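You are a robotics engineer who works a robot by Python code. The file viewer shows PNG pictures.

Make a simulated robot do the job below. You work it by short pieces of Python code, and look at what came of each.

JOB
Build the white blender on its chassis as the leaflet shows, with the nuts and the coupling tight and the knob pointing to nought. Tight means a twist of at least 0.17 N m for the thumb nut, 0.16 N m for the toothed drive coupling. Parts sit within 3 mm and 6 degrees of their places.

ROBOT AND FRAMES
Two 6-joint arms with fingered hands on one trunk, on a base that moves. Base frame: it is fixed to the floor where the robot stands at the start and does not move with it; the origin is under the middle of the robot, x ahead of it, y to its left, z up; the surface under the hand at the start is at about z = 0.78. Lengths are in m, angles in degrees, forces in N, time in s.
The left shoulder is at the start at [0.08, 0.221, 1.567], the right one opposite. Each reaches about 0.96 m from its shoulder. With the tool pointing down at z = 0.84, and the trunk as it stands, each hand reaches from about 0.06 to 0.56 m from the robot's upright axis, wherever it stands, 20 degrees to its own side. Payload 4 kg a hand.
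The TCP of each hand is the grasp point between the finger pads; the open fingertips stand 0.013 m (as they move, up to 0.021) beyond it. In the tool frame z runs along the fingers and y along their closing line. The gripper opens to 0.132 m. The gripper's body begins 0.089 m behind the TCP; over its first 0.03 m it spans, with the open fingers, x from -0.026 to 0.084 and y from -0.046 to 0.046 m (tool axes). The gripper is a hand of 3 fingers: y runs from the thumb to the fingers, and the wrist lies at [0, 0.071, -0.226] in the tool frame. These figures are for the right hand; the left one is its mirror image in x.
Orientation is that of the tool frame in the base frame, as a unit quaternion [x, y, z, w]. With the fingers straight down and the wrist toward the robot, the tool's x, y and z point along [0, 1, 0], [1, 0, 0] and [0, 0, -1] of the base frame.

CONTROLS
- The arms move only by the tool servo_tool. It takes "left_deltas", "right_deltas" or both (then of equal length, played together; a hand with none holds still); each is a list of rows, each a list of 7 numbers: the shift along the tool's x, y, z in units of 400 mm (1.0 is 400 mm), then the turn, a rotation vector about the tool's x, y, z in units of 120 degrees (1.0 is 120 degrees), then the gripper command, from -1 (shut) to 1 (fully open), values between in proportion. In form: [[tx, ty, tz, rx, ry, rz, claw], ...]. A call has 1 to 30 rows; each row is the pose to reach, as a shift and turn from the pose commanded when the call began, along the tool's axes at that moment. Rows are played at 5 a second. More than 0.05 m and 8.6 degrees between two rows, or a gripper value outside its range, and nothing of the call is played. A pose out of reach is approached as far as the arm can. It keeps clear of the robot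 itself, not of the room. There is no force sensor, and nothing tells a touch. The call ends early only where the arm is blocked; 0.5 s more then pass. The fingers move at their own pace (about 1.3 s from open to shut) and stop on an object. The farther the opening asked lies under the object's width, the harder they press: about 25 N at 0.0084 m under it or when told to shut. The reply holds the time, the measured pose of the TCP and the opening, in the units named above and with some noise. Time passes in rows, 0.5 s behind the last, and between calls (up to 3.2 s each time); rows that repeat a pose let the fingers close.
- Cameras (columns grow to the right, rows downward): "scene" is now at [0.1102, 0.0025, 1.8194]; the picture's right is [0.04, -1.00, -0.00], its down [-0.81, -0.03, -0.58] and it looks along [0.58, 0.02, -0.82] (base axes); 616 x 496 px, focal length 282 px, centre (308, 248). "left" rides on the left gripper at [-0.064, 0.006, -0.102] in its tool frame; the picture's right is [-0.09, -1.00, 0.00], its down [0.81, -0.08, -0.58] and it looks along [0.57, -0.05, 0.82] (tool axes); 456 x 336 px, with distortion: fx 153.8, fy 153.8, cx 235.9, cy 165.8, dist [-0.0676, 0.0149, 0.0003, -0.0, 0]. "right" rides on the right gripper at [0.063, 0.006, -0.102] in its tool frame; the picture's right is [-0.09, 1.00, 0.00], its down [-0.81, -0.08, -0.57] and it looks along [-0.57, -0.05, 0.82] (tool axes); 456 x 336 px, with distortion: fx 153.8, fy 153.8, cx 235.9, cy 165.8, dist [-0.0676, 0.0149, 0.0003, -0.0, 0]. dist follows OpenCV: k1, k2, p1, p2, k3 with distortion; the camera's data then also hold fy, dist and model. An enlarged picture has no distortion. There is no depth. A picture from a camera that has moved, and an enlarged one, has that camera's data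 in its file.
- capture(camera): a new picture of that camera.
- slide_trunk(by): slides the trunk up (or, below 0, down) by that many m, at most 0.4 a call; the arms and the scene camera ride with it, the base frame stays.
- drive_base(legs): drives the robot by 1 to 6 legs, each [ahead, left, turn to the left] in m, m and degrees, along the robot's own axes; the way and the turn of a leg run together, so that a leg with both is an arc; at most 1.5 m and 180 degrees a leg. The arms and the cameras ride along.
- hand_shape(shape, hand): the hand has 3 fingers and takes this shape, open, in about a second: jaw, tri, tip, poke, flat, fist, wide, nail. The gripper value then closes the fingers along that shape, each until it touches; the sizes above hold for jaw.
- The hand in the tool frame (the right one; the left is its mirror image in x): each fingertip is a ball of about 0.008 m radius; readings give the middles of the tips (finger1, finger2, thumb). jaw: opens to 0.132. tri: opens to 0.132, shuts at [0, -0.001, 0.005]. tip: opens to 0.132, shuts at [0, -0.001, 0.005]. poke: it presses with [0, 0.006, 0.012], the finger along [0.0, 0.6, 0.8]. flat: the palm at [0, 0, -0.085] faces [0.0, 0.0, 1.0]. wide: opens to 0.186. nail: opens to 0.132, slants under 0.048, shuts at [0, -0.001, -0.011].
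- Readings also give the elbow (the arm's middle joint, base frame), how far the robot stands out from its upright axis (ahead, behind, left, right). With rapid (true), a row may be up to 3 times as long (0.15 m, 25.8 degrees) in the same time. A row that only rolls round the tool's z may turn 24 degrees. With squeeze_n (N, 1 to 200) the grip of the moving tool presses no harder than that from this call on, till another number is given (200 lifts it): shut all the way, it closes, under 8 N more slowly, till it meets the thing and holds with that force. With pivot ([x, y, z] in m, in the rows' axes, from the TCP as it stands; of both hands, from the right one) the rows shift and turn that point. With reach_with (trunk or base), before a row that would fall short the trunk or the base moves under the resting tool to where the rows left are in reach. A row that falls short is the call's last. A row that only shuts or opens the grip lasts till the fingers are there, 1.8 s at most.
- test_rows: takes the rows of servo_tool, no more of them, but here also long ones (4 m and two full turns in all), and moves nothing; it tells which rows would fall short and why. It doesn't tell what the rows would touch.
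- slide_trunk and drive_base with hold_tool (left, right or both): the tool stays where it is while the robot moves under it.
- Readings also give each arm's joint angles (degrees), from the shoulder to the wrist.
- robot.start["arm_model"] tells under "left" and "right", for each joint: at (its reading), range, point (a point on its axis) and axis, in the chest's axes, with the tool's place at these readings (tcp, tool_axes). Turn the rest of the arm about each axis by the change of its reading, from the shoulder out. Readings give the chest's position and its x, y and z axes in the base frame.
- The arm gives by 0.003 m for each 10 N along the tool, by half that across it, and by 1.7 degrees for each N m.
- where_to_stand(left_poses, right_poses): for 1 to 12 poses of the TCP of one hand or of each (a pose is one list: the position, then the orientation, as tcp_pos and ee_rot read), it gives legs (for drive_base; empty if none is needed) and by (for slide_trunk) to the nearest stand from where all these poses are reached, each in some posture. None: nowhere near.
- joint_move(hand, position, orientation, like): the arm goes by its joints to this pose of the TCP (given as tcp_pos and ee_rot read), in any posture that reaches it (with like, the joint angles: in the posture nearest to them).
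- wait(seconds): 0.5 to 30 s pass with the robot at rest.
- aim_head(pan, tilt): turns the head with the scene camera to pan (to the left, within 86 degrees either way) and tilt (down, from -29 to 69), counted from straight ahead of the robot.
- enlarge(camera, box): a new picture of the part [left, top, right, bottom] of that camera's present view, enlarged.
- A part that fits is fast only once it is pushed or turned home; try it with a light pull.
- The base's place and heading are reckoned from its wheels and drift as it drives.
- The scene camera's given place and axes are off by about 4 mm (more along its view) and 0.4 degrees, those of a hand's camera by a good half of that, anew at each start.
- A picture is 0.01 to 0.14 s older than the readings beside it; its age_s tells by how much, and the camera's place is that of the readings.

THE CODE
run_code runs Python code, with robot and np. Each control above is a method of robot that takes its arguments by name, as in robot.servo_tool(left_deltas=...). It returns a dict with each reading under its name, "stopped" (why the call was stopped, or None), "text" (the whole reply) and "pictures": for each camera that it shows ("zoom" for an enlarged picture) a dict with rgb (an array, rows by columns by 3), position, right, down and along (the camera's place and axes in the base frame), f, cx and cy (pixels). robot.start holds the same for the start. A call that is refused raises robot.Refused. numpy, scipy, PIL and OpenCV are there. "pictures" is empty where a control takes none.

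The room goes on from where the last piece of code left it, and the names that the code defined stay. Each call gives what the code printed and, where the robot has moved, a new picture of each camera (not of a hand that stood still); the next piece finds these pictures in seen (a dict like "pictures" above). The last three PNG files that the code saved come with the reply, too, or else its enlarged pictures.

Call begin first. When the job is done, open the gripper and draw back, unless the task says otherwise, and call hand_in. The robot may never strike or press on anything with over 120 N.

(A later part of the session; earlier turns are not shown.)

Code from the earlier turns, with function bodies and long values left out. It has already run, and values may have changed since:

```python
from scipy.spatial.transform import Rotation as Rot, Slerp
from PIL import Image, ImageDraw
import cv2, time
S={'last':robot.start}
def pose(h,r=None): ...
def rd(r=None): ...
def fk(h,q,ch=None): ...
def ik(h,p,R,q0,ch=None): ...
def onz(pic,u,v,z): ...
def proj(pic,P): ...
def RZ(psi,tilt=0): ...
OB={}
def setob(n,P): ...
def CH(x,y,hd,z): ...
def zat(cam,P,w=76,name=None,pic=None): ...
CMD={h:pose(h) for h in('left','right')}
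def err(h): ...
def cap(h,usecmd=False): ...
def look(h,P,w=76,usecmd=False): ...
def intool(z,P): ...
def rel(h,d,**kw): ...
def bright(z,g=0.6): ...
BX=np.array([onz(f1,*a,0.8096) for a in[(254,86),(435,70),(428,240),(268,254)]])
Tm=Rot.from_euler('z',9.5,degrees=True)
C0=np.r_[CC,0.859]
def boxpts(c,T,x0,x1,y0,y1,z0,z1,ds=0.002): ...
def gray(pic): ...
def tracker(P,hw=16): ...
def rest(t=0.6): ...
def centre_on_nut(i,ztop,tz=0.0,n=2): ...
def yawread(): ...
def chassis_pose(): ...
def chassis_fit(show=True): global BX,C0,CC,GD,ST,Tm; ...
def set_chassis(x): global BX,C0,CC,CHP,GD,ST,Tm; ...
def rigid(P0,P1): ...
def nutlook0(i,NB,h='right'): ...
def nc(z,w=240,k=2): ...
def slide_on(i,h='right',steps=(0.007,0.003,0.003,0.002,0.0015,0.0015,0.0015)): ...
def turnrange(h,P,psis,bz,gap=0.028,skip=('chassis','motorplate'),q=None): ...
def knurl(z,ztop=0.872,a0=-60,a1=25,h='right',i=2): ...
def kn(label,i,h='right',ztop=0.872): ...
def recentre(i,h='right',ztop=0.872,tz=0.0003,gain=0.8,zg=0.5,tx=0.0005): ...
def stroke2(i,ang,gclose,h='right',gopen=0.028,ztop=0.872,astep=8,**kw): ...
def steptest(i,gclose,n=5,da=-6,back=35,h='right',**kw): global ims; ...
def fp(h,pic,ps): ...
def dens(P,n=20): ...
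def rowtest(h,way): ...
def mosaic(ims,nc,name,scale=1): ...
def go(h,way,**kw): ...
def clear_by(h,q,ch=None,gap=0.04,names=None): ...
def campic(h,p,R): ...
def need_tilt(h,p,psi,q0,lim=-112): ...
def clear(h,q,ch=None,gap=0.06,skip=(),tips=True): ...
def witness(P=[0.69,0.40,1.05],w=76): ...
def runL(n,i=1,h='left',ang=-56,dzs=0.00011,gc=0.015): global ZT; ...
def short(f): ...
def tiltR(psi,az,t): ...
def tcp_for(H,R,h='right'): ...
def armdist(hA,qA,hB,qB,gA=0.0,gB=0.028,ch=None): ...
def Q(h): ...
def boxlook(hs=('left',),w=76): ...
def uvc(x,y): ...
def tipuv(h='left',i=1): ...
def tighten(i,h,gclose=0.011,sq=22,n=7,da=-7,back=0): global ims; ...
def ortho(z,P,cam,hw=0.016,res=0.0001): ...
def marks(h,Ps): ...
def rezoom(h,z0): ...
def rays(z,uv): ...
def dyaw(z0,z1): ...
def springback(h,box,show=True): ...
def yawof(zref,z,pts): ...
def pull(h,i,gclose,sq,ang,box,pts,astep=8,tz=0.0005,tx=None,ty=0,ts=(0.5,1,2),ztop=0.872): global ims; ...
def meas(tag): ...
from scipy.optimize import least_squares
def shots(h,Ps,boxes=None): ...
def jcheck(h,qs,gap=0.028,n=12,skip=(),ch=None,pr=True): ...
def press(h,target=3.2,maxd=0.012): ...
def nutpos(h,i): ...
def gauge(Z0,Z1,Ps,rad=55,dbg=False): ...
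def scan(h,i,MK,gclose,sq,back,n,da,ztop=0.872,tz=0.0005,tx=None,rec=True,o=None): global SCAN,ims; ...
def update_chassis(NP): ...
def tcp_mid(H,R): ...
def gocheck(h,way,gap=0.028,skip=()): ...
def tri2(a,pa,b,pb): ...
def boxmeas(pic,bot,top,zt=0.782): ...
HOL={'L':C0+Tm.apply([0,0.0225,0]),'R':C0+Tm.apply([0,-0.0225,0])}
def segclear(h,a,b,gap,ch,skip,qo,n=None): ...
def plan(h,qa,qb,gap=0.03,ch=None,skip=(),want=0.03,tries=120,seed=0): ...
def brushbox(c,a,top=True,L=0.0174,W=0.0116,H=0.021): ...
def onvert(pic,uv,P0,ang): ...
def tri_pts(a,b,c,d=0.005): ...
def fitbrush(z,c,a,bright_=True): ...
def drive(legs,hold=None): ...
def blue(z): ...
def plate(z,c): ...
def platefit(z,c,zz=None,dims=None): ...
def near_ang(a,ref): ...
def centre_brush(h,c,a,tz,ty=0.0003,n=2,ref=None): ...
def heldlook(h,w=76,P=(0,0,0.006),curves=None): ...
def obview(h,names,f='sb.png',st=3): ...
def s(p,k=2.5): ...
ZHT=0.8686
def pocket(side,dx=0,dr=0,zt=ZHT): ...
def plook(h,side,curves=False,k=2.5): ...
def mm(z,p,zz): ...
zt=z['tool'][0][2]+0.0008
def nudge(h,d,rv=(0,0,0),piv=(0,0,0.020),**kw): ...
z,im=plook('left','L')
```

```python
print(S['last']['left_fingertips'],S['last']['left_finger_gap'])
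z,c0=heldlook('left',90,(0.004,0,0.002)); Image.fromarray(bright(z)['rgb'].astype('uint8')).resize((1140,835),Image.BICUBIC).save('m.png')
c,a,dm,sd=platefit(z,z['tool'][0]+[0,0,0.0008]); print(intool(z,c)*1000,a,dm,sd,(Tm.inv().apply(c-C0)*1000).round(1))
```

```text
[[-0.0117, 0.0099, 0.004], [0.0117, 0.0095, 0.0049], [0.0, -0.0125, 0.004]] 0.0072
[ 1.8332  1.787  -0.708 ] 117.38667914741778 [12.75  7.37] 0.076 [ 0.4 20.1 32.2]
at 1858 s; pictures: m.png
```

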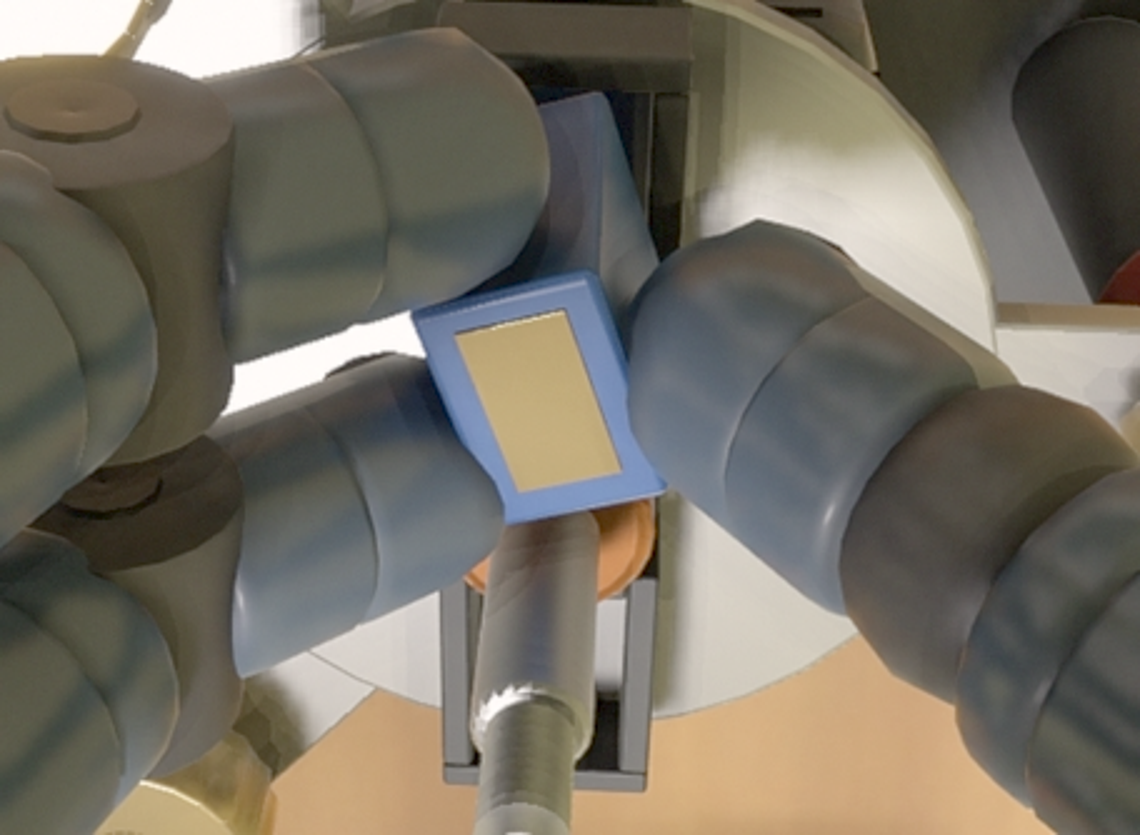

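```python
nudge('left',[0,1.0,4]); rest(1)
z,c0=heldlook('left',76,(0.0,0,0.006)); Image.fromarray(cv2.resize(bright(z)['rgb'].astype('uint8'),None,fx=2.5,fy=2.5,interpolation=cv2.INTER_CUBIC)).save('m.png')
c,a,dm,sd=platefit(z,z['tool'][0]+[0,0,0.0008]); print(intool(z,c)*1000,a,dm,sd,(Tm.inv().apply(c-C0)*1000).round(1),S['last']['left_fingertips'])
for dps in (0,-10,-18,-22):
    q,e=ik('left',np.r_[CMD['left'][0][:2],0.884],Rot.from_euler('z',dps,degrees=True)*CMD['left'][1],Q('left')); print(dps,q.round(),round(e,1),clear_by('left',q,None,0.008,['leafL','nuts','shaft','leafB']))
```

```text
[ 1.4475  2.2024 -0.6884] 116.9269183132607 [13.25  7.32] 0.059 [ 0.2 22.4 36.2] [[-0.0119, 0.011, 0.0064], [0.0124, 0.0112, 0.0053], [0.0, -0.0125, 0.004]]
0 [ -20.    4.    0.   75.  -19.  -47. -147.] 0.0 {'leafL': (41, 'hand16'), 'nuts': (8, 'hand2'), 'shaft': (-1, 'hand1'), 'leafB': (60, 'fore')}
-10 [ -18.    4.    0.   76.  -10.  -44. -163.] 0.0 {'leafL': (47, 'hand16'), 'nuts': (10, 'hand2'), 'shaft': (1, 'hand1'), 'leafB': (60, 'fore')}
-18 [ -18.    4.    0.   76.   -6.  -43. -172.] 5.6 {'leafL': (54, 'hand16'), 'nuts': (11, 'hand5'), 'shaft': (2, 'hand1'), 'leafB': (59, 'fore')}
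-22 [ -19.    4.    0.   76.   -7.  -42. -172.] 15.1 {'leafL': (58, 'hand16'), 'nuts': (10, 'hand5'), 'shaft': (1, 'hand1'), 'leafB': (58, 'fore')}
at 1860 s; pictures: scene, left, m.png
```

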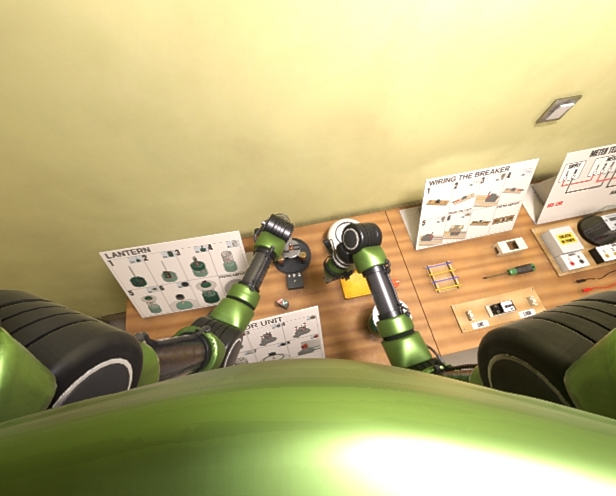

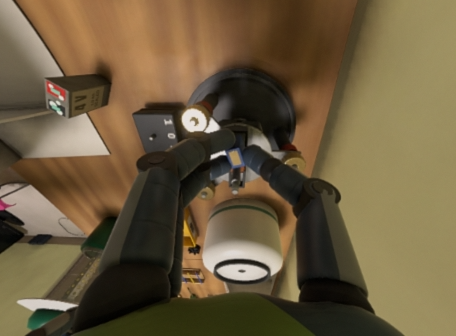

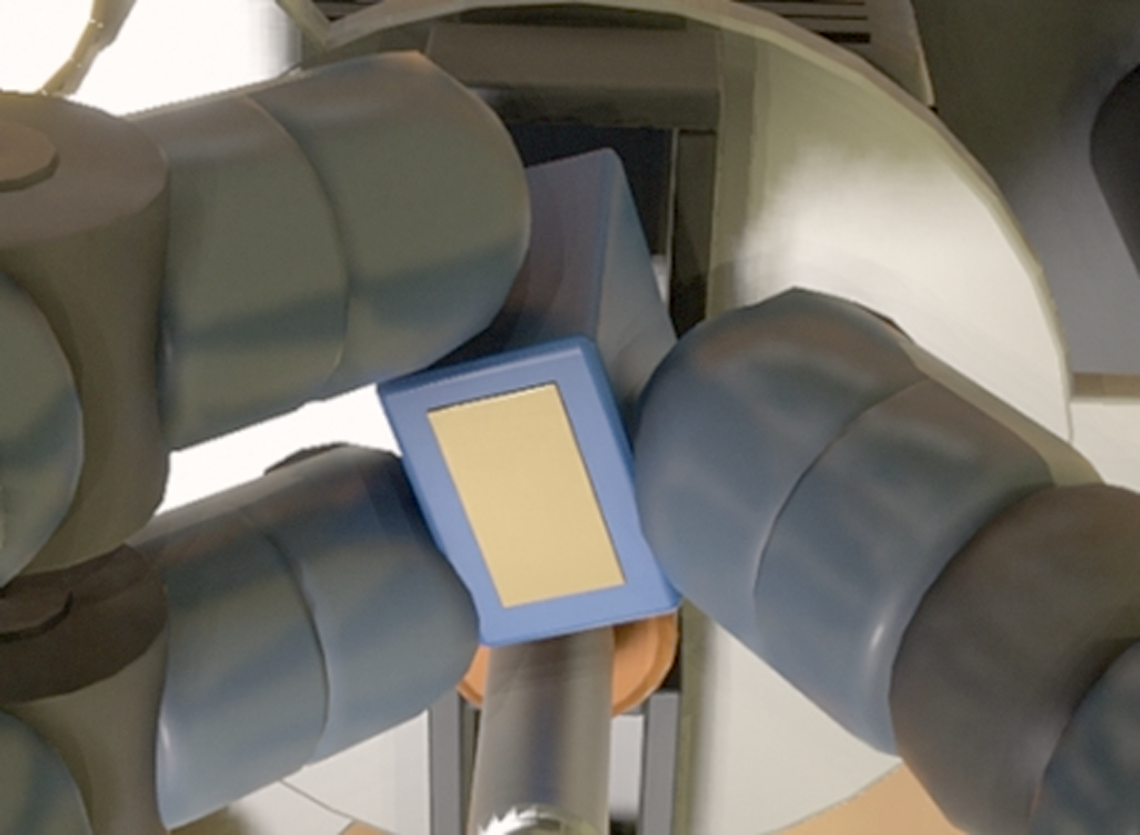

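```python
BL,BW,BH=17.6,11.7,21.0
def brushpnp(z,obs,x0=None):
    "obs: list of (point in the brush frame in mm [x along (outward +), y, z below the top -], pixel at 2.5x); pose in the motor frame"
    P=np.array([o[0] for o in obs],float); U=np.array([s(o[1]) for o in obs]); zt=(z['tool'][0][2]+0.0008-C0[2])*1000
    def W(x,P): return C0+Tm.apply((Rot.from_rotvec(np.radians([x[3],x[4],0]))*Rot.from_euler('z',x[5],degrees=True)).apply(P)+x[:3])/1000
    r=least_squares(lambda x:np.r_[(proj(z,W(x,P))-U).ravel(),(x[2]-zt)/0.7],x0 if x0 is not None else [0,22,zt,0,0,90]); 
    x=r.x; print('top',x[:3].round(1),'tilt about x,y',x[3:5].round(1),'yaw',x[5].round(1),'res',r.fun.round(1))
    b=(Tm.inv().apply(W(x,np.array([[0,0,-BH]]))[0]-C0)*1000); print('bottom centre',b.round(1)); return x,b
a,b_=BL/2,BW/2; pa,pb=6.65,3.55
x,b=brushpnp(z,[((a,b_,0),(378,386)),((a,-b_,0),(591,335)),((-a,-b_,0),(684,605)),((-a,b_,0),(482,648)),((a,-b_,-BH),(616,146)),((pa,pb,0.1),(427,410)),((pa,-pb,0.1),(556,381)),((-pa,-pb,0.1),(626,584)),((-pa,pb,0.1),(503,607))],[0,22,36,0,0,108])
Rn=Rot.from_euler('z',-19,degrees=True)*CMD['left'][1]; pn=np.r_[CMD['left'][0][:2],0.882]
for dx,dy,hd,zt in [(0,0,0,1.582),(0,0,0,1.55),(0,0.04,0,1.582),(0,0.08,0,1.582),(-0.04,0,0,1.582),(0,0,5,1.582),(0,0,-5,1.582)]:
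    ch=CH(0.509+dx,0.06+dy,hd,zt); q,e=ik('left',pn,Rn,Q('left'),ch); q2,e2=ik('right',*CMD['right'],Q('right'),ch); print(dx,dy,hd,zt,q.round(),round(e,1),clear_by('left',q,ch,0.008,['leafL','leafB']),q2.round(),clear('right',q2,ch,0.01,(),True))
```

```text
top [ 0.4 21.6 35. ] tilt about x,y [ 2.8 -2.1] yaw 108.4 res [-2.4 -0.8 -0.2  0.  -0.7  0.6 -1.2 -1.  -0.2 -0.1  0.2  0.1  1.2  0.1  1.9  0.3  1.3  0.9 -1.7]
bottom centre [ 1.1 22.7 14.1]
0 0 0 1.582 [ -18.    4.    0.   75.   -6.  -42. -172.] 7.9 {'leafL': (56, 'hand16'), 'leafB': (58, 'fore')} [ -17.   -9.    0.  107.   30. -103.   83.] (0.077, 'leafB', 'hand15')
0 0 0 1.55 [ -19.    3.    0.   82.   -6.  -48. -172.] 9.2 {'leafL': (55, 'hand16'), 'leafB': (34, 'fore')} [ -17.   -9.    0.  112.   31. -108.   86.] (0.077, 'leafB', 'hand15')
0 0.04 0 1.582 [ -22.    6.    0.   73.   -6.  -42. -170.] 0.0 {'leafL': (55, 'hand16'), 'leafB': (64, 'fore')} [ -10.  -11.    0.  108.   29. -107.   77.] (0.077, 'leafB', 'hand15')
0 0.08 0 1.582 [ -27.    9.    0.   69.  -11.  -42. -162.] 0.0 {'leafL': (55, 'hand16'), 'leafB': (71, 'fore')} [  -3.  -11.    0.  109.   28. -110.   70.] (0.077, 'leafB', 'hand15')
-0.04 0 0 1.582 [ -17.   10.    0.   67.   -7.  -41. -172.] 11.1 {'leafL': (56, 'hand16'), 'leafB': (64, 'fore')} [ -15.   -3.    0.  101.   30. -104.   81.] (0.077, 'leafB', 'hand15')
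0 0 5 1.582 [ -23.    7.    0.   71.   -6.  -42. -172.] 8.0 {'leafL': (56, 'hand16'), 'leafB': (62, 'fore')} [ -12.  -12.    0.  110.   30. -103.   82.] (0.077, 'leafB', 'hand15')
0 0 -5 1.582 [ -13.    1.    0.   79.   -6.  -43. -172.] 8.4 {'leafL': (56, 'hand16'), 'leafB': (56, 'fore')} [ -22.   -6.    0.  104.   30. -103.   83.] (0.077, 'leafB', 'hand15')
at 1860 s; pictures: none, as the robot has not moved
```

```python
nudge('left',[0,4,3]); rel('left',[0,0,0.045],step=0.008)
for dy in (0.035,0.075):
    ch=CH(0.509,0.06+dy,0,1.582); print([(lambda q:(q[0].round(),round(q[1],1),clear(h,q[0],ch,0.01,(),True)))(ik(h,*CMD[h],Q(h),ch)) for h in ('left','right')])
drive([[0,0.075,0]],'both')
p0,R0=CMD['left']; Rn=Rot.from_euler('z',-17.5,degrees=True)*Rot.from_rotvec(Tm.apply(np.radians([-2,1.5,0])))*R0
q,e=ik('left',np.r_[p0[:2],0.882],Rn,Q('left')); print(q.round(),e)
go('left',[(p0,Rn)],astep=4); rd()
z,c0=heldlook('left',100,(-0.008,0,0.02)); Image.fromarray(cv2.resize(bright(z)['rgb'].astype('uint8'),None,fx=2.5,fy=2.5,interpolation=cv2.INTER_CUBIC)).save('m.png')
```

```text
err [0.5 0.6 0.3] [ 0.1  -0.07  0.14] gap 0.0067
[(array([ -24.,    4.,    0.,   85.,  -19.,  -57., -147.]), np.float64(0.0), (0.022, 'shaft', 'hand1')), (array([ -11.,  -11.,    0.,  108.,   29., -106.,   77.]), np.float64(0.0), (0.077, 'leafB', 'hand15'))]
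[(array([ -29.,    7.,    0.,   82.,  -22.,  -59., -141.]), np.float64(0.0), (0.022, 'shaft', 'hand1')), (array([  -4.,  -11.,    0.,  109.,   28., -110.,   71.]), np.float64(0.0), (0.077, 'leafB', 'hand15'))]
None
left [1.0178, 0.1546, 0.944] [0.731, -0.682, -0.017, 0.019] gap 0.0067 jaw J [-28.9, 6.5, 0.0, 82.9, -22.5, -59.0, -140.8]
right [0.8759, -0.0421, 0.9791] [0.962, 0.259, 0.022, 0.084] gap 0.0099 jaw J [-3.7, -12.0, 0.0, 109.7, 28.3, -109.6, 70.4]
t 1867.3 stopped None base [0.5094, 0.1324, 0.0] chest [0.5101, 0.1332, 1.5818] trunk [-0.834, 0.006]
[ -25.    9.    0.   70.   -7.  -43. -164.] 2.761671190945534e-13
check ((0.026, 'shaft', 'hand0'), 0.0, 5, array([ -25.,    6.,    0.,   84.,   -6.,  -55., -166.]))
err [-0.8 -0.7 -1.8] [ 0.09 -0.2   0.  ] gap 0.0067
left [1.017, 0.1539, 0.9422] [-0.618, 0.785, 0.017, -0.036] gap 0.0067 jaw J [-25.3, 5.8, 0.0, 83.9, -6.5, -54.2, -165.3]
right [0.8759, -0.042, 0.9791] [0.962, 0.259, 0.022, 0.084] gap 0.0095 jaw J [-3.7, -12.0, 0.0, 109.7, 28.3, -109.6, 70.4]
t 1870.3 stopped None base [0.5095, 0.1324, 0.0] chest [0.5101, 0.1334, 1.5818] trunk [-0.834, 0.006]
at 1870 s; pictures: scene, left, m.png
```

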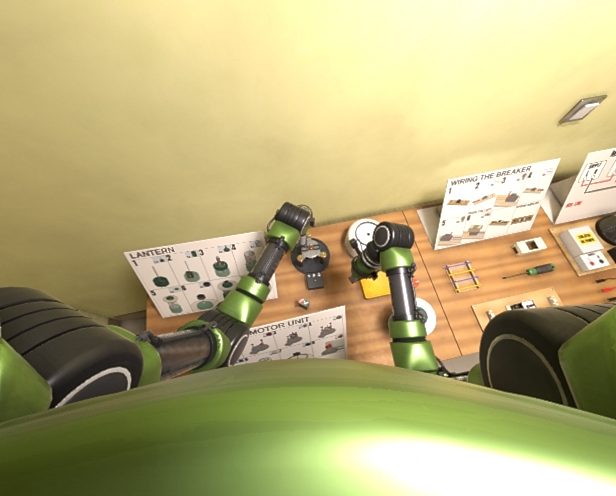

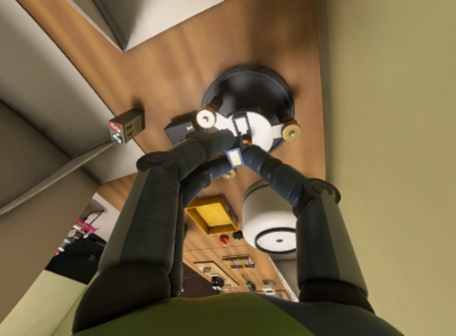

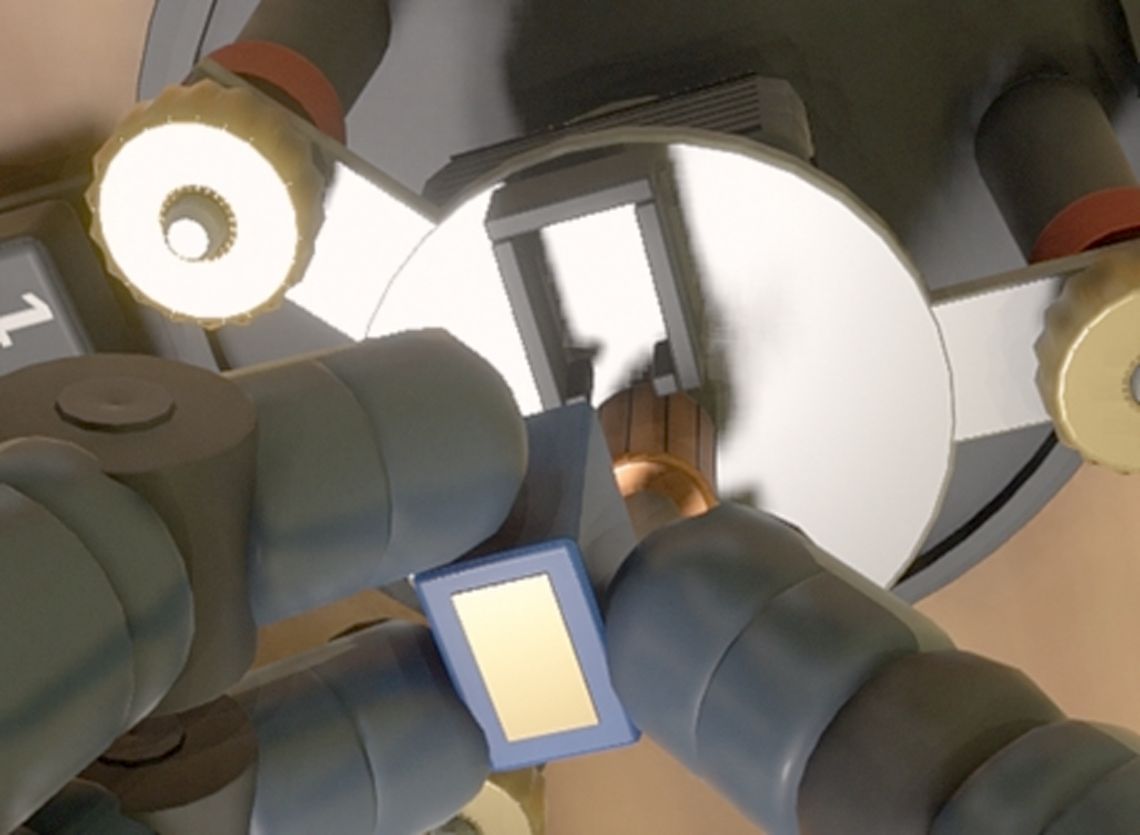

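```python
for p in [(488,217),(650,180),(513,238),(636,204),(700,388),(677,373),(652,378),(566,404),(544,408)]: print(p,mm(z,p,ZHT))
print('stud',mm(z,(186,239),0.876))
x,b=brushpnp(z,[((a,b_,0),(414,577)),((a,-b_,0),(574,537)),((-a,-b_,0),(642,741)),((-a,b_,0),(491,772)),((a,-b_,-BH),(589,402)),((pa,pb,0.1),(451,593)),((pa,-pb,0.1),(547,572)),((-pa,-pb,0.1),(599,723)),((-pa,pb,0.1),(508,743))],[0,22,80,0,0,90])
```

```text
(488, 217) [-8.22 33.21  9.6 ]
(650, 180) [ 8.86 32.64  9.6 ]
(513, 238) [-6.35 30.42  9.6 ]
(636, 204) [ 6.89 30.62  9.6 ]
(700, 388) [8.64 9.17 9.6 ]
(677, 373) [ 6.62 11.5   9.6 ]
(652, 378) [ 3.86 11.61  9.6 ]
(566, 404) [-6.07 10.95  9.6 ]
(544, 408) [-8.57 11.09  9.6 ]
stud [-37.08  41.24  17.  ]
top [-0.3 25.4 82.7] tilt about x,y [-0.4  0. ] yaw 90.8 res [-1.6 -1.  -0.3 -0.1 -0.3  0.2 -0.8 -0.  -0.1 -0.6  0.1  0.4  1.1 -0.1  1.5  0.9  0.6  0.5 -1.7]
bottom centre [-0.3 25.3 61.7]
at 1870 s; pictures: none, as the robot has not moved
```

```python
nudge('left',[0.5,-3.0,0],[0,0,-1.5],piv=(0.0015,0.002,0.02))
rel('left',[0,0,-0.046],step=0.005)
def hlook(h,w=76,P=(0,0,0.010),f='m.png'):
    z,c0=heldlook(h,w,P); Image.fromarray(cv2.resize(bright(z)['rgb'].astype('uint8'),None,fx=2.5,fy=2.5,interpolation=cv2.INTER_CUBIC)).save(f); print(z['tool'][0],*err(h),S['last'][h+'_fingertips']); return z
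z=hlook('left')
```

```text
err [-0.8 -0.7  0.4] [0.   0.03 0.02] gap 0.0067
[1.018  0.1517 0.8962] [-0.6 -0.6  0.3] [0.   0.02 0.02] [[-0.0119, 0.011, 0.0064], [0.0124, 0.0112, 0.0053], [0.0, -0.0125, 0.004]]
at 1875 s; pictures: scene, left, m.png
```

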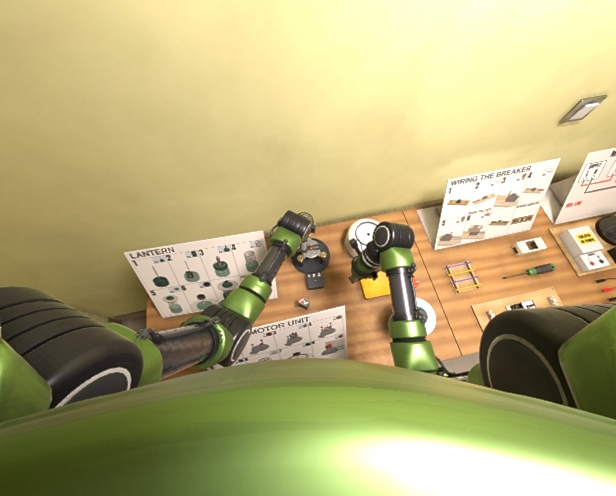

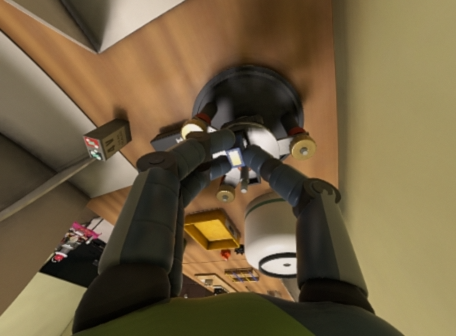

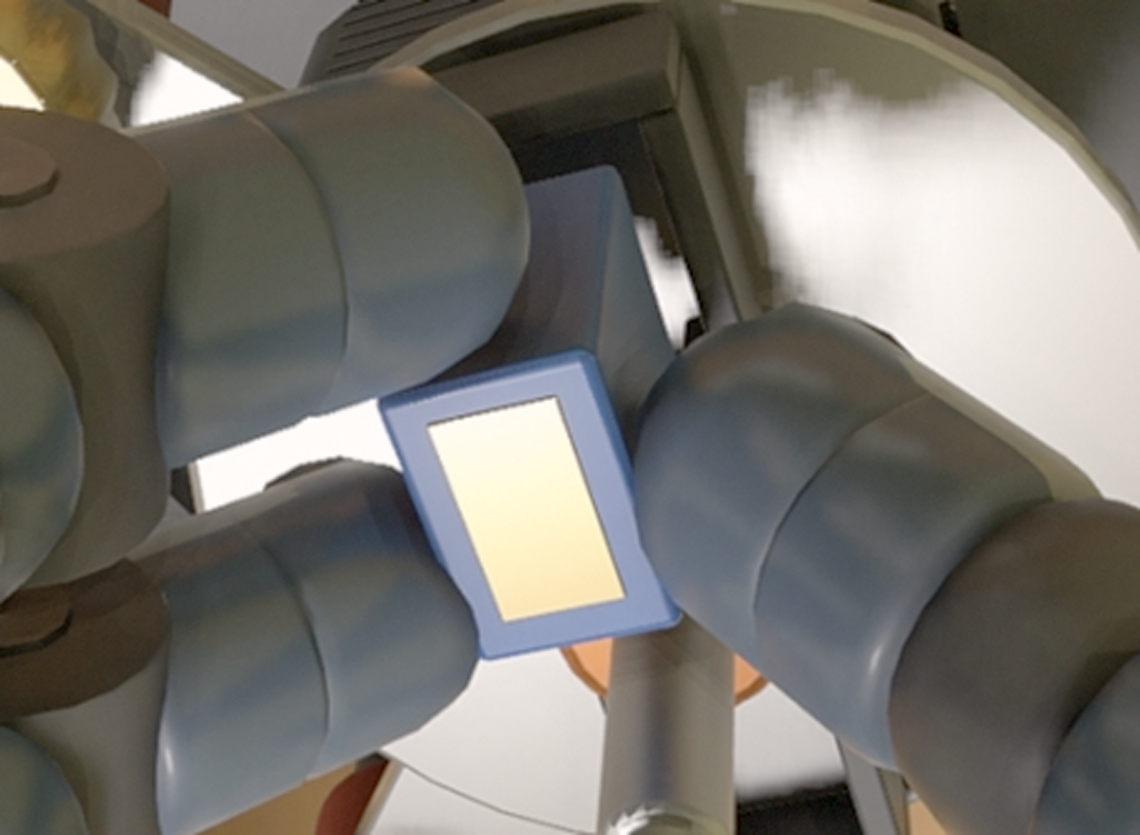

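```python
for p in [(668,72),(676,108),(639,120),(520,150),(706,330),(745,320)]: print(p,mm(z,p,ZHT))
x,b=brushpnp(z,[((a,b_,0),(377,399)),((a,-b_,0),(591,347)),((-a,-b_,0),(685,620)),((-a,b_,0),(481,661)),((a,-b_,-BH),(616,163)),((pa,pb,0.1),(427,424)),((pa,-pb,0.1),(557,395)),((-pa,-pb,0.1),(626,598)),((-pa,pb,0.1),(503,622))],[0,22,36,0,0,90])
print(mm(z,(616,163),0.859+b[2]/1000))
HB={'left':(z['tool'][1].inv().apply(C0+Tm.apply(b/1000)-z['tool'][0]))}; print(HB)
```

```text
(668, 72) [ 9.95 33.22  9.6 ]
(676, 108) [ 9.79 30.91  9.6 ]
(639, 120) [ 7.46 30.78  9.6 ]
(520, 150) [-0.01 30.87  9.6 ]
(706, 330) [ 7.55 15.94  9.6 ]
(745, 320) [10.1  15.99  9.6 ]
top [ 0.3 22.6 37. ] tilt about x,y [ 0.1 -0.6] yaw 89.5 res [-1.8 -0.7 -0.2  0.4 -1.1  0.4 -0.9 -0.3 -0.2 -0.3  0.3 -0.2  0.8 -0.2  1.8  0.4  1.2  0.6 -1.5]
bottom centre [ 0.6 22.6 16. ]
[ 6.51 31.3  15.97]
{'left': array([0.0012, 0.0002, 0.0214])}
at 1875 s; pictures: none, as the robot has not moved
```

```python
nudge('left',[0.5,-1.0,-2]); nudge('left',[0,0,-3]); z=hlook('left')
print((Tm.inv().apply(z['tool'][0]+z['tool'][1].apply(HB['left'])-C0)*1000).round(1))
```

```text
[1.0185 0.1498 0.8902] [ 0.1 -0.7 -1.1] [0.   0.01 0.01] [[-0.0119, 0.011, 0.0064], [0.0124, 0.0112, 0.0053], [-0.0001, -0.0122, 0.0037]]
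[ 0.8 20.6 10. ]
at 1878 s; pictures: scene, left, m.png
```

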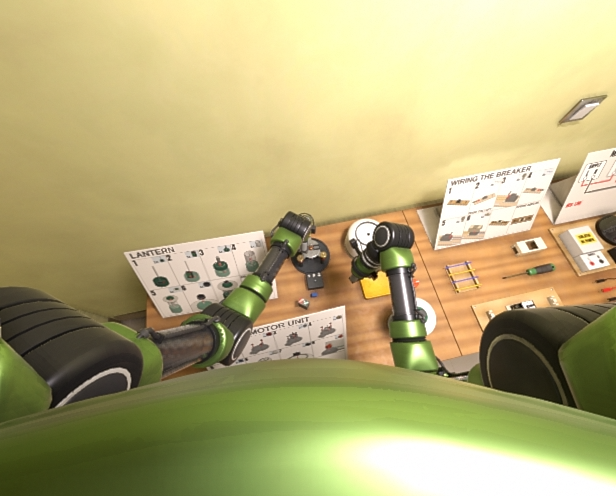

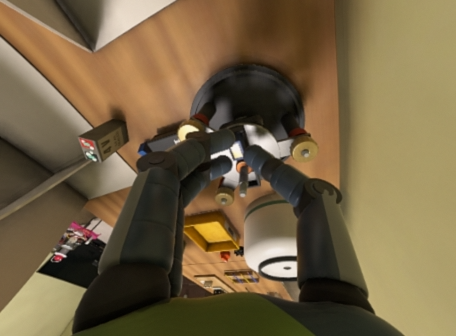

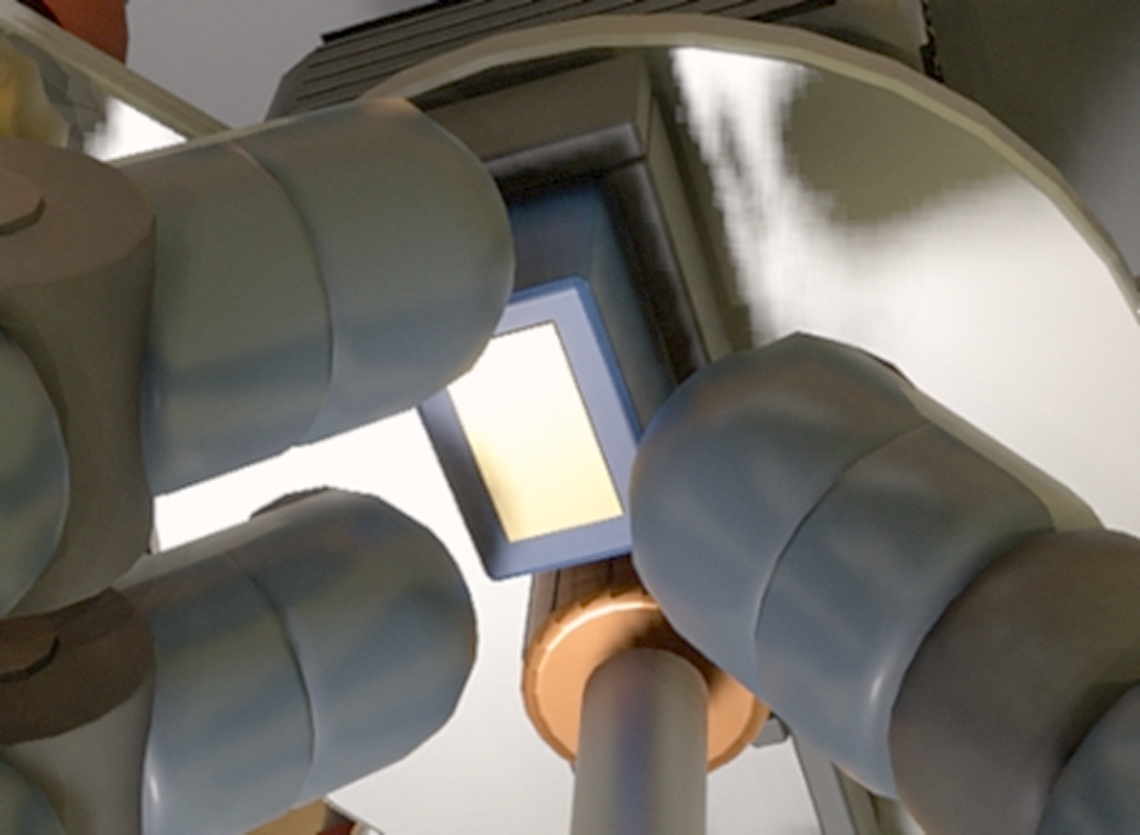

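```python
rd(); print(S['last']['right_fingertips'])
zl=z
def brushpnp2(z,obs,x0):
    P=np.array([o[0] for o in obs],float); U=np.array([s(o[1]) for o in obs])
    def W(x,P): return C0+Tm.apply((Rot.from_rotvec(np.radians([x[3],x[4],0]))*Rot.from_euler('z',x[5],degrees=True)).apply(P)+x[:3])/1000
    r=least_squares(lambda x:np.r_[(proj(z,W(x,P))-U).ravel(),x[3:5]/3],x0); print(r.x.round(1),r.fun.round(1))
brushpnp2(z,[((a,-b_,0),(586,275)),((-a,b_,0),(493,583)),((pa,-pb,0.1),(552,321)),((-pa,-pb,0.1),(624,516)),((-pa,pb,0.1),(510,543))],[0,22,21,0,0,90])
for zz in (0.880,0.882,0.884): print(zz,mm(z,(586,275),zz),mm(z,(493,583),zz))
pr=cap('right'); zs=zat('scene',np.array([0.85,0.11,0.79]),70)
zr=look('right',np.array([0.85,0.10,0.79]),110)
mosaic([cv2.resize(k['rgb'].astype('uint8'),(616,452)) for k in (pr,zs,bright(zr))],3,'m.png')
```

```text
left [1.019, 0.1496, 0.8904] [-0.608, 0.793, 0.018, -0.037] gap 0.0073 jaw J [-25.6, 8.1, 0.0, 72.4, -6.5, -45.1, -165.5]
right [0.8759, -0.042, 0.9792] [0.962, 0.259, 0.022, 0.084] gap 0.0069 jaw J [-3.7, -12.0, 0.0, 109.7, 28.3, -109.6, 70.4]
t 1878.4 stopped None base [0.5095, 0.1324, 0.0] chest [0.5102, 0.1334, 1.5818] trunk [-0.834, 0.006]
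[[0.0115, 0.0112, 0.0053], [-0.0123, 0.0109, 0.0062], [0.0002, -0.0136, 0.0044]]
[ 0.  19.1 17.6 -2.1  0.8 91.3] [-1.5  0.2 -1.7 -0.7  1.3 -0.1  0.8 -0.1  1.1  0.5 -0.7  0.3]
0.88 [ 6.66 29.84 21.  ] [-4.49 11.94 21.  ]
0.882 [ 7.07 30.8  23.  ] [-3.88 13.23 23.  ]
0.884 [ 7.47 31.77 25.  ] [-3.27 14.52 25.  ]
at 1879 s; pictures: m.png
```

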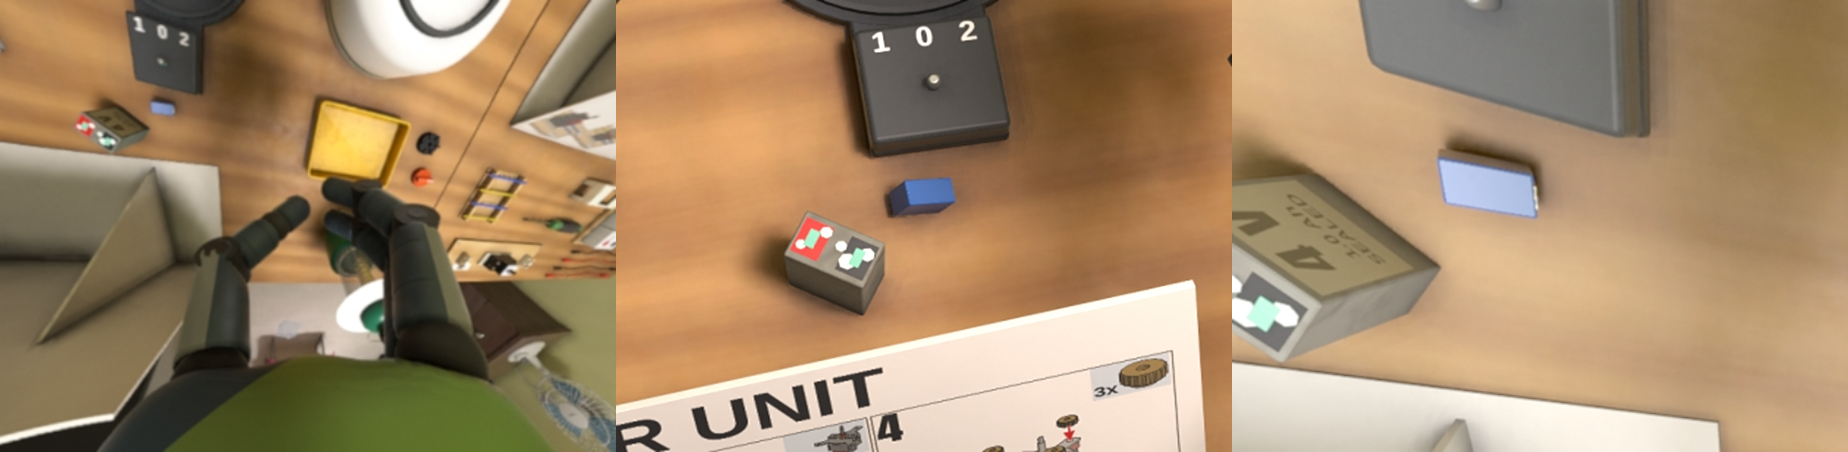

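```python
h='left'; nudge(h,[0,0,7])
p,R=pose(h); th=CMD[h][0]+CMD[h][1].apply([0,-0.0122,0.0037]); tgt_=C0+Tm.apply([0.001,0.0215,0]); d=tgt_-th; d[2]=0; print(d,th)
go(h,[(CMD[h][0]+d,None)],step=0.004,minc=0.002)
for k in range(7):
    r=rel(h,[0,0,-0.0015],step=0.001,free=False,quiet=True); p,R=pose(h); T=p+R.apply(np.array(r['left_fingertips'])); print(err(h)[0],T[:,2].round(4))
    if err(h)[0][2]>2.0: break
z=hlook(h,P=(0,-0.008,0.012))
```

```text
[-0.0139  0.0021  0.    ] [1.0302 0.1471 0.8938]
check ((0.008, 'shaft', 'hand0'), 0.0, 1, array([ -26.,    6.,    0.,   77.,   -6.,  -47., -165.]))
err [ 0.5 -0.1 -0.2] [0.   0.01 0.01] gap 0.0073
[ 0.   0.8 -0.4] [0.8905 0.8925 0.8919]
[ 0.5 -1.3 -0.7] [0.8887 0.8907 0.8901]
[ 0.2 -0.5  2.1] [0.89   0.892  0.8913]
[1.0048 0.1528 0.8956] [ 0.2 -0.5  2.1] [ 0.07 -0.08  0.  ] [[-0.0119, 0.011, 0.0064], [0.0124, 0.0112, 0.0053], [0.0, -0.0123, 0.0038]]
at 1886 s; pictures: scene, left, m.png
```

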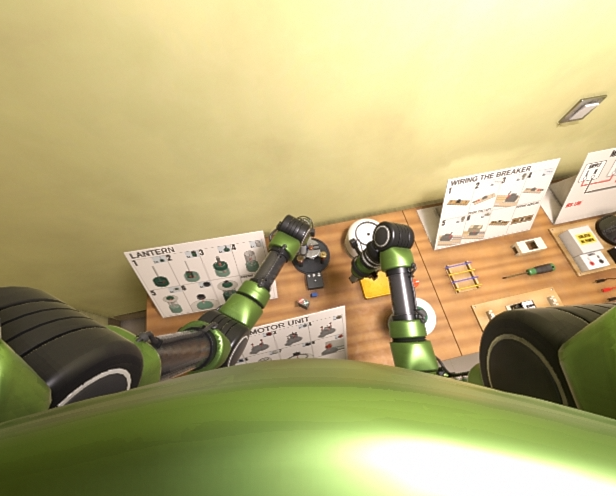

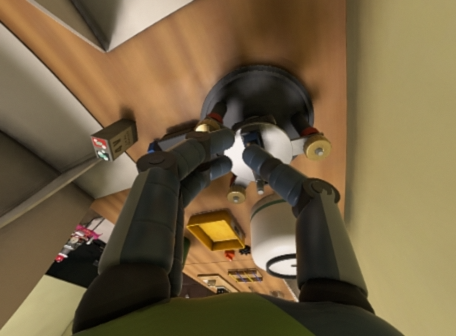

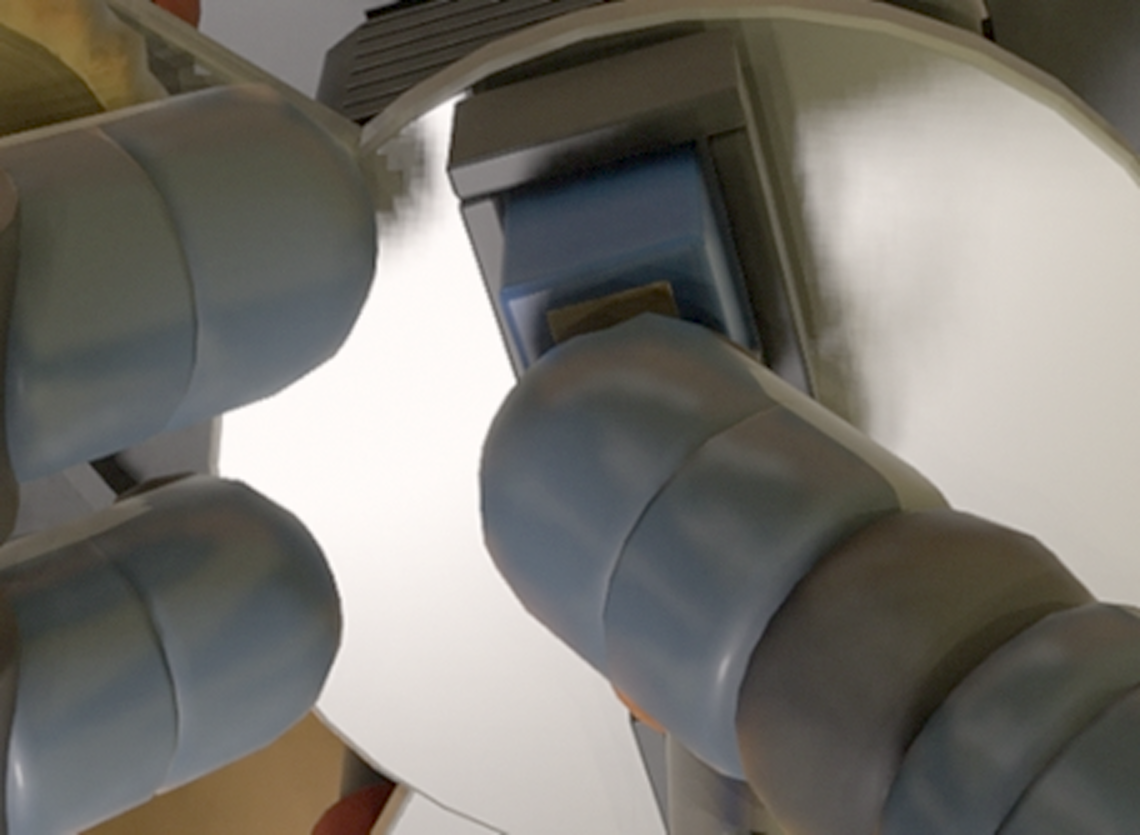

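```python
for k in range(4):
    r=rel(h,[0,0,-0.0013],step=0.001,free=False,quiet=True); p,R=pose(h); T=p+R.apply(np.array(r['left_fingertips'])); print(CMD[h][0][2].round(4),err(h)[0],T[:,2].round(4),r['left_fingertips'][2])
    if err(h)[0][2]>2.6 and k>0: break
rel(h,[0,0,0.008],step=0.003,free=False); rel(h,[0.008,0.008,0.035],step=0.006)
z=look(h,np.r_[HOL['L'][:2],0.872],60); Image.fromarray(cv2.resize(bright(z)['rgb'].astype('uint8'),None,fx=2.5,fy=2.5,interpolation=cv2.INTER_CUBIC)).save('m.png')
```

```text
0.8926 [-0.6 -1.8  2.3] [0.8889 0.8908 0.8912] [0.0003, -0.0118, 0.0029]
0.8913 [ 0.5 -0.5  3.4] [0.8886 0.8906 0.8901] [-0.0004, -0.0107, 0.0039]
err [-0.3 -0.2 -0.9] [-0.    0.01 -0.08] gap 0.0065
err [0.  0.1 0.6] [-0.    0.01 -0.08] gap 0.0065
at 1893 s; pictures: scene, left, m.png
```

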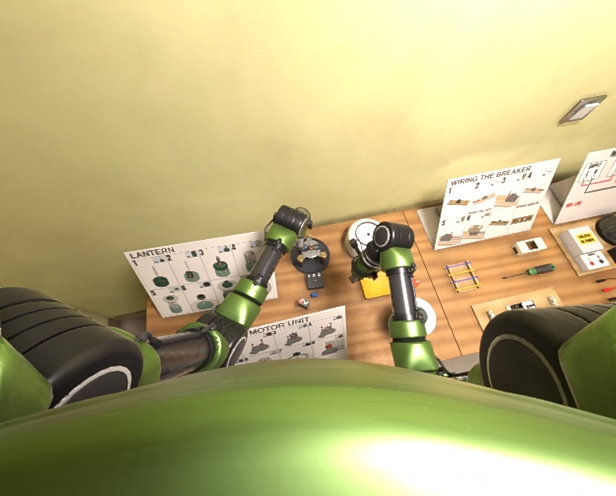

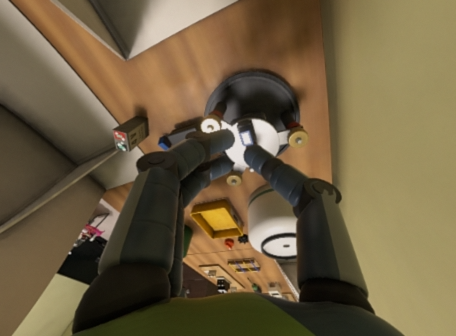

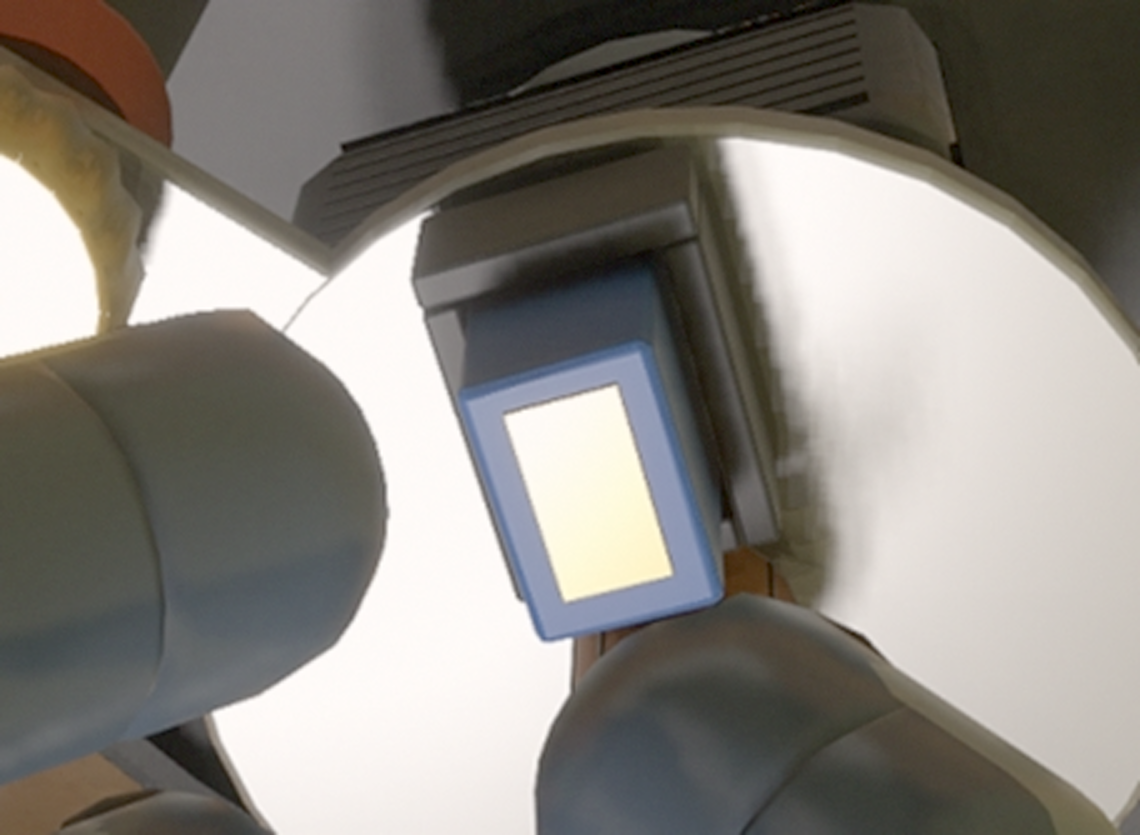

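```python
setob('brushes',boxpts(C0,Tm,-0.006,0.007,0.012,0.031,0.01,0.022))
w=[(CMD['left'][0]+[-0.005,0,0.04],None),(np.array([0.99,0.15,1.0]),RZ(-165))]; gocheck('left',w,0.01); go('left',w,step=0.02)
QPL=np.array([55,25,0,100,-26,-97,-148.]); print(fk('left',QPL)[0],clear('left',QPL,None,0.01,(),True))
b=plan('left',Q('left'),QPL,0.01,want=0.04,tries=200)
```

```text
room (0.031, 'shaft', 'hand0') other arm (np.float64(0.083), 'hand19', 'hand19') [ -33.    3.    0.   95.  -30.  -72. -129.]
check ((0.032, 'leafL', 'hand16'), 0.0, 9, array([ -34.,    3.,    0.,   96.,  -30.,  -73., -129.]))
err [-0.7  0.9 -0.2] [ 0.2  -0.3   0.11] gap 0.0065
[0.8492 0.8151 1.1951] (0.086, 'wall', 'hand19')
plan 0.046 want 0.039 [array([  22.,    2.,    0.,  145.,   24., -112., -168.]), array([  55.,   25.,    0.,  100.,  -26.,  -97., -148.])]
at 1895 s; pictures: scene, left
```

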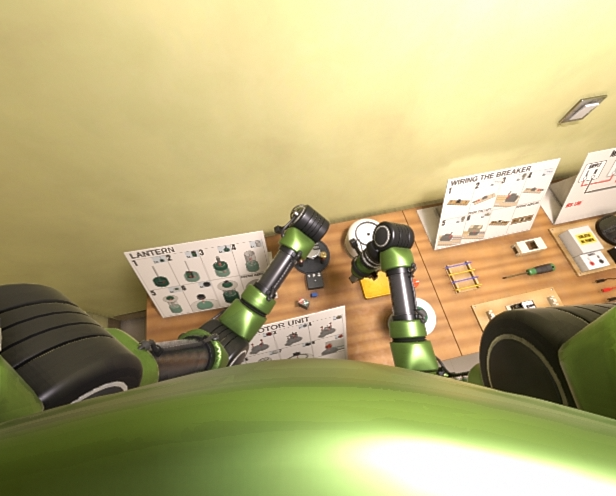

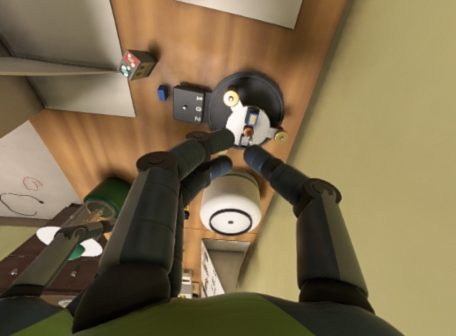

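```python
Pb=np.array([0.853,0.115,0.79])
za=look('left',Pb,44); zb=look('right',Pb,44); 
def up(z,k=2): return cv2.resize(bright(z)['rgb'].astype('uint8'),None,fx=k,fy=k,interpolation=cv2.INTER_CUBIC)
ia,ib=up(za),up(zb); hmin=min(ia.shape[0],ib.shape[0]); Image.fromarray(np.hstack([ia[:hmin],ib[:hmin]])).save('m.png'); print(za['position'],zb['position'],ia.shape,ib.shape)
```

```text
[0.9658 0.2086 1.1002] [0.9269 0.0016 1.0874] (668, 912, 3) (668, 912, 3)
at 1895 s; pictures: m.png
```

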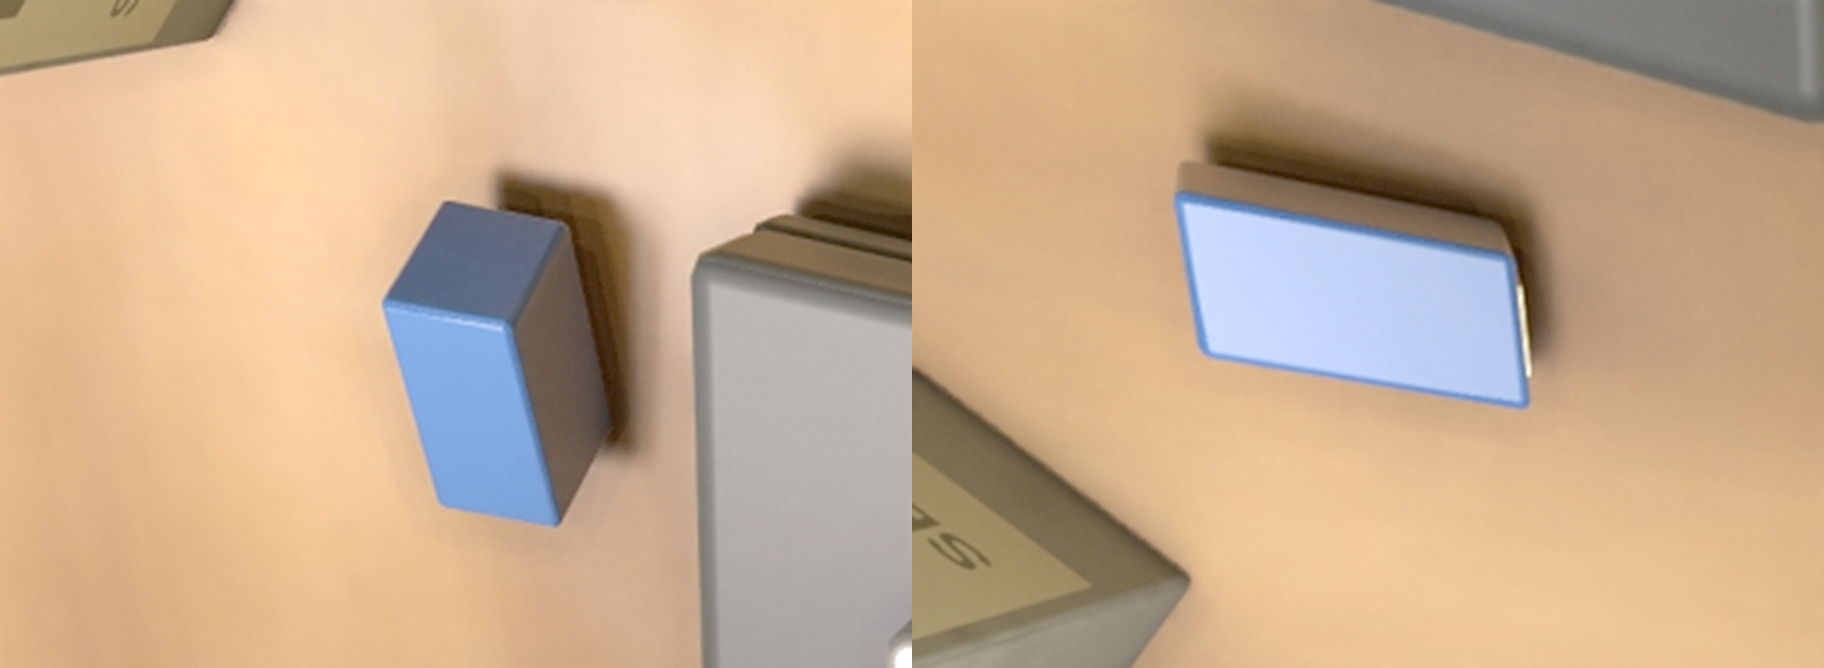

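```python
def s2(p,dx=0): return ((p[0]-dx+0.5)/2-0.5,(p[1]+0.5)/2-0.5)
prs=[((385,302),(1202,355)),((515,320),(1176,192)),((558,526),(1513,255)),((440,503),(1529,408)),((568,225),(1182,163)),((612,425),(1500,220)),((212,38),(1188,580))]
CB=[]
for pa_,pb_ in prs:
    P,e=tri2(za,s2(pa_),zb,s2(pb_,912)); print(P,e); CB.append(P)
CB=np.array(CB); print(np.linalg.norm(CB[2]-CB[1]),np.linalg.norm(CB[1]-CB[0]),np.linalg.norm(CB[4]-CB[1]))
print('box corner',onz(za,*s2((697,262)),0.8096),BX[3],onz(za,*s2((757,228)),0.79))
X=OB['box'].data; print(X.min(0),X.max(0))
zc=look('left',np.array([0.82,0.15,0.83]),70); Image.fromarray(up(zc)).save('m.png')
```

```text
[0.8513 0.1205 0.8058] 1.2
[0.8624 0.1229 0.8047] 1.1
[0.8659 0.103  0.7974] 0.6
[0.8546 0.1011 0.7974] 0.8
[0.8612 0.129  0.7898] 1.0
[0.8649 0.1096 0.7817] 0.6
[0.825  0.1312 0.7819] 1.0
0.021462226767533073 0.011412952802544627 0.016173127044855948
box corner [0.8797 0.1351 0.8096] [0.8772 0.1367 0.8096] [0.8789 0.1352 0.79  ]
[0.804 0.132 0.781] [0.836 0.172 0.845]
at 1895 s; pictures: m.png
```

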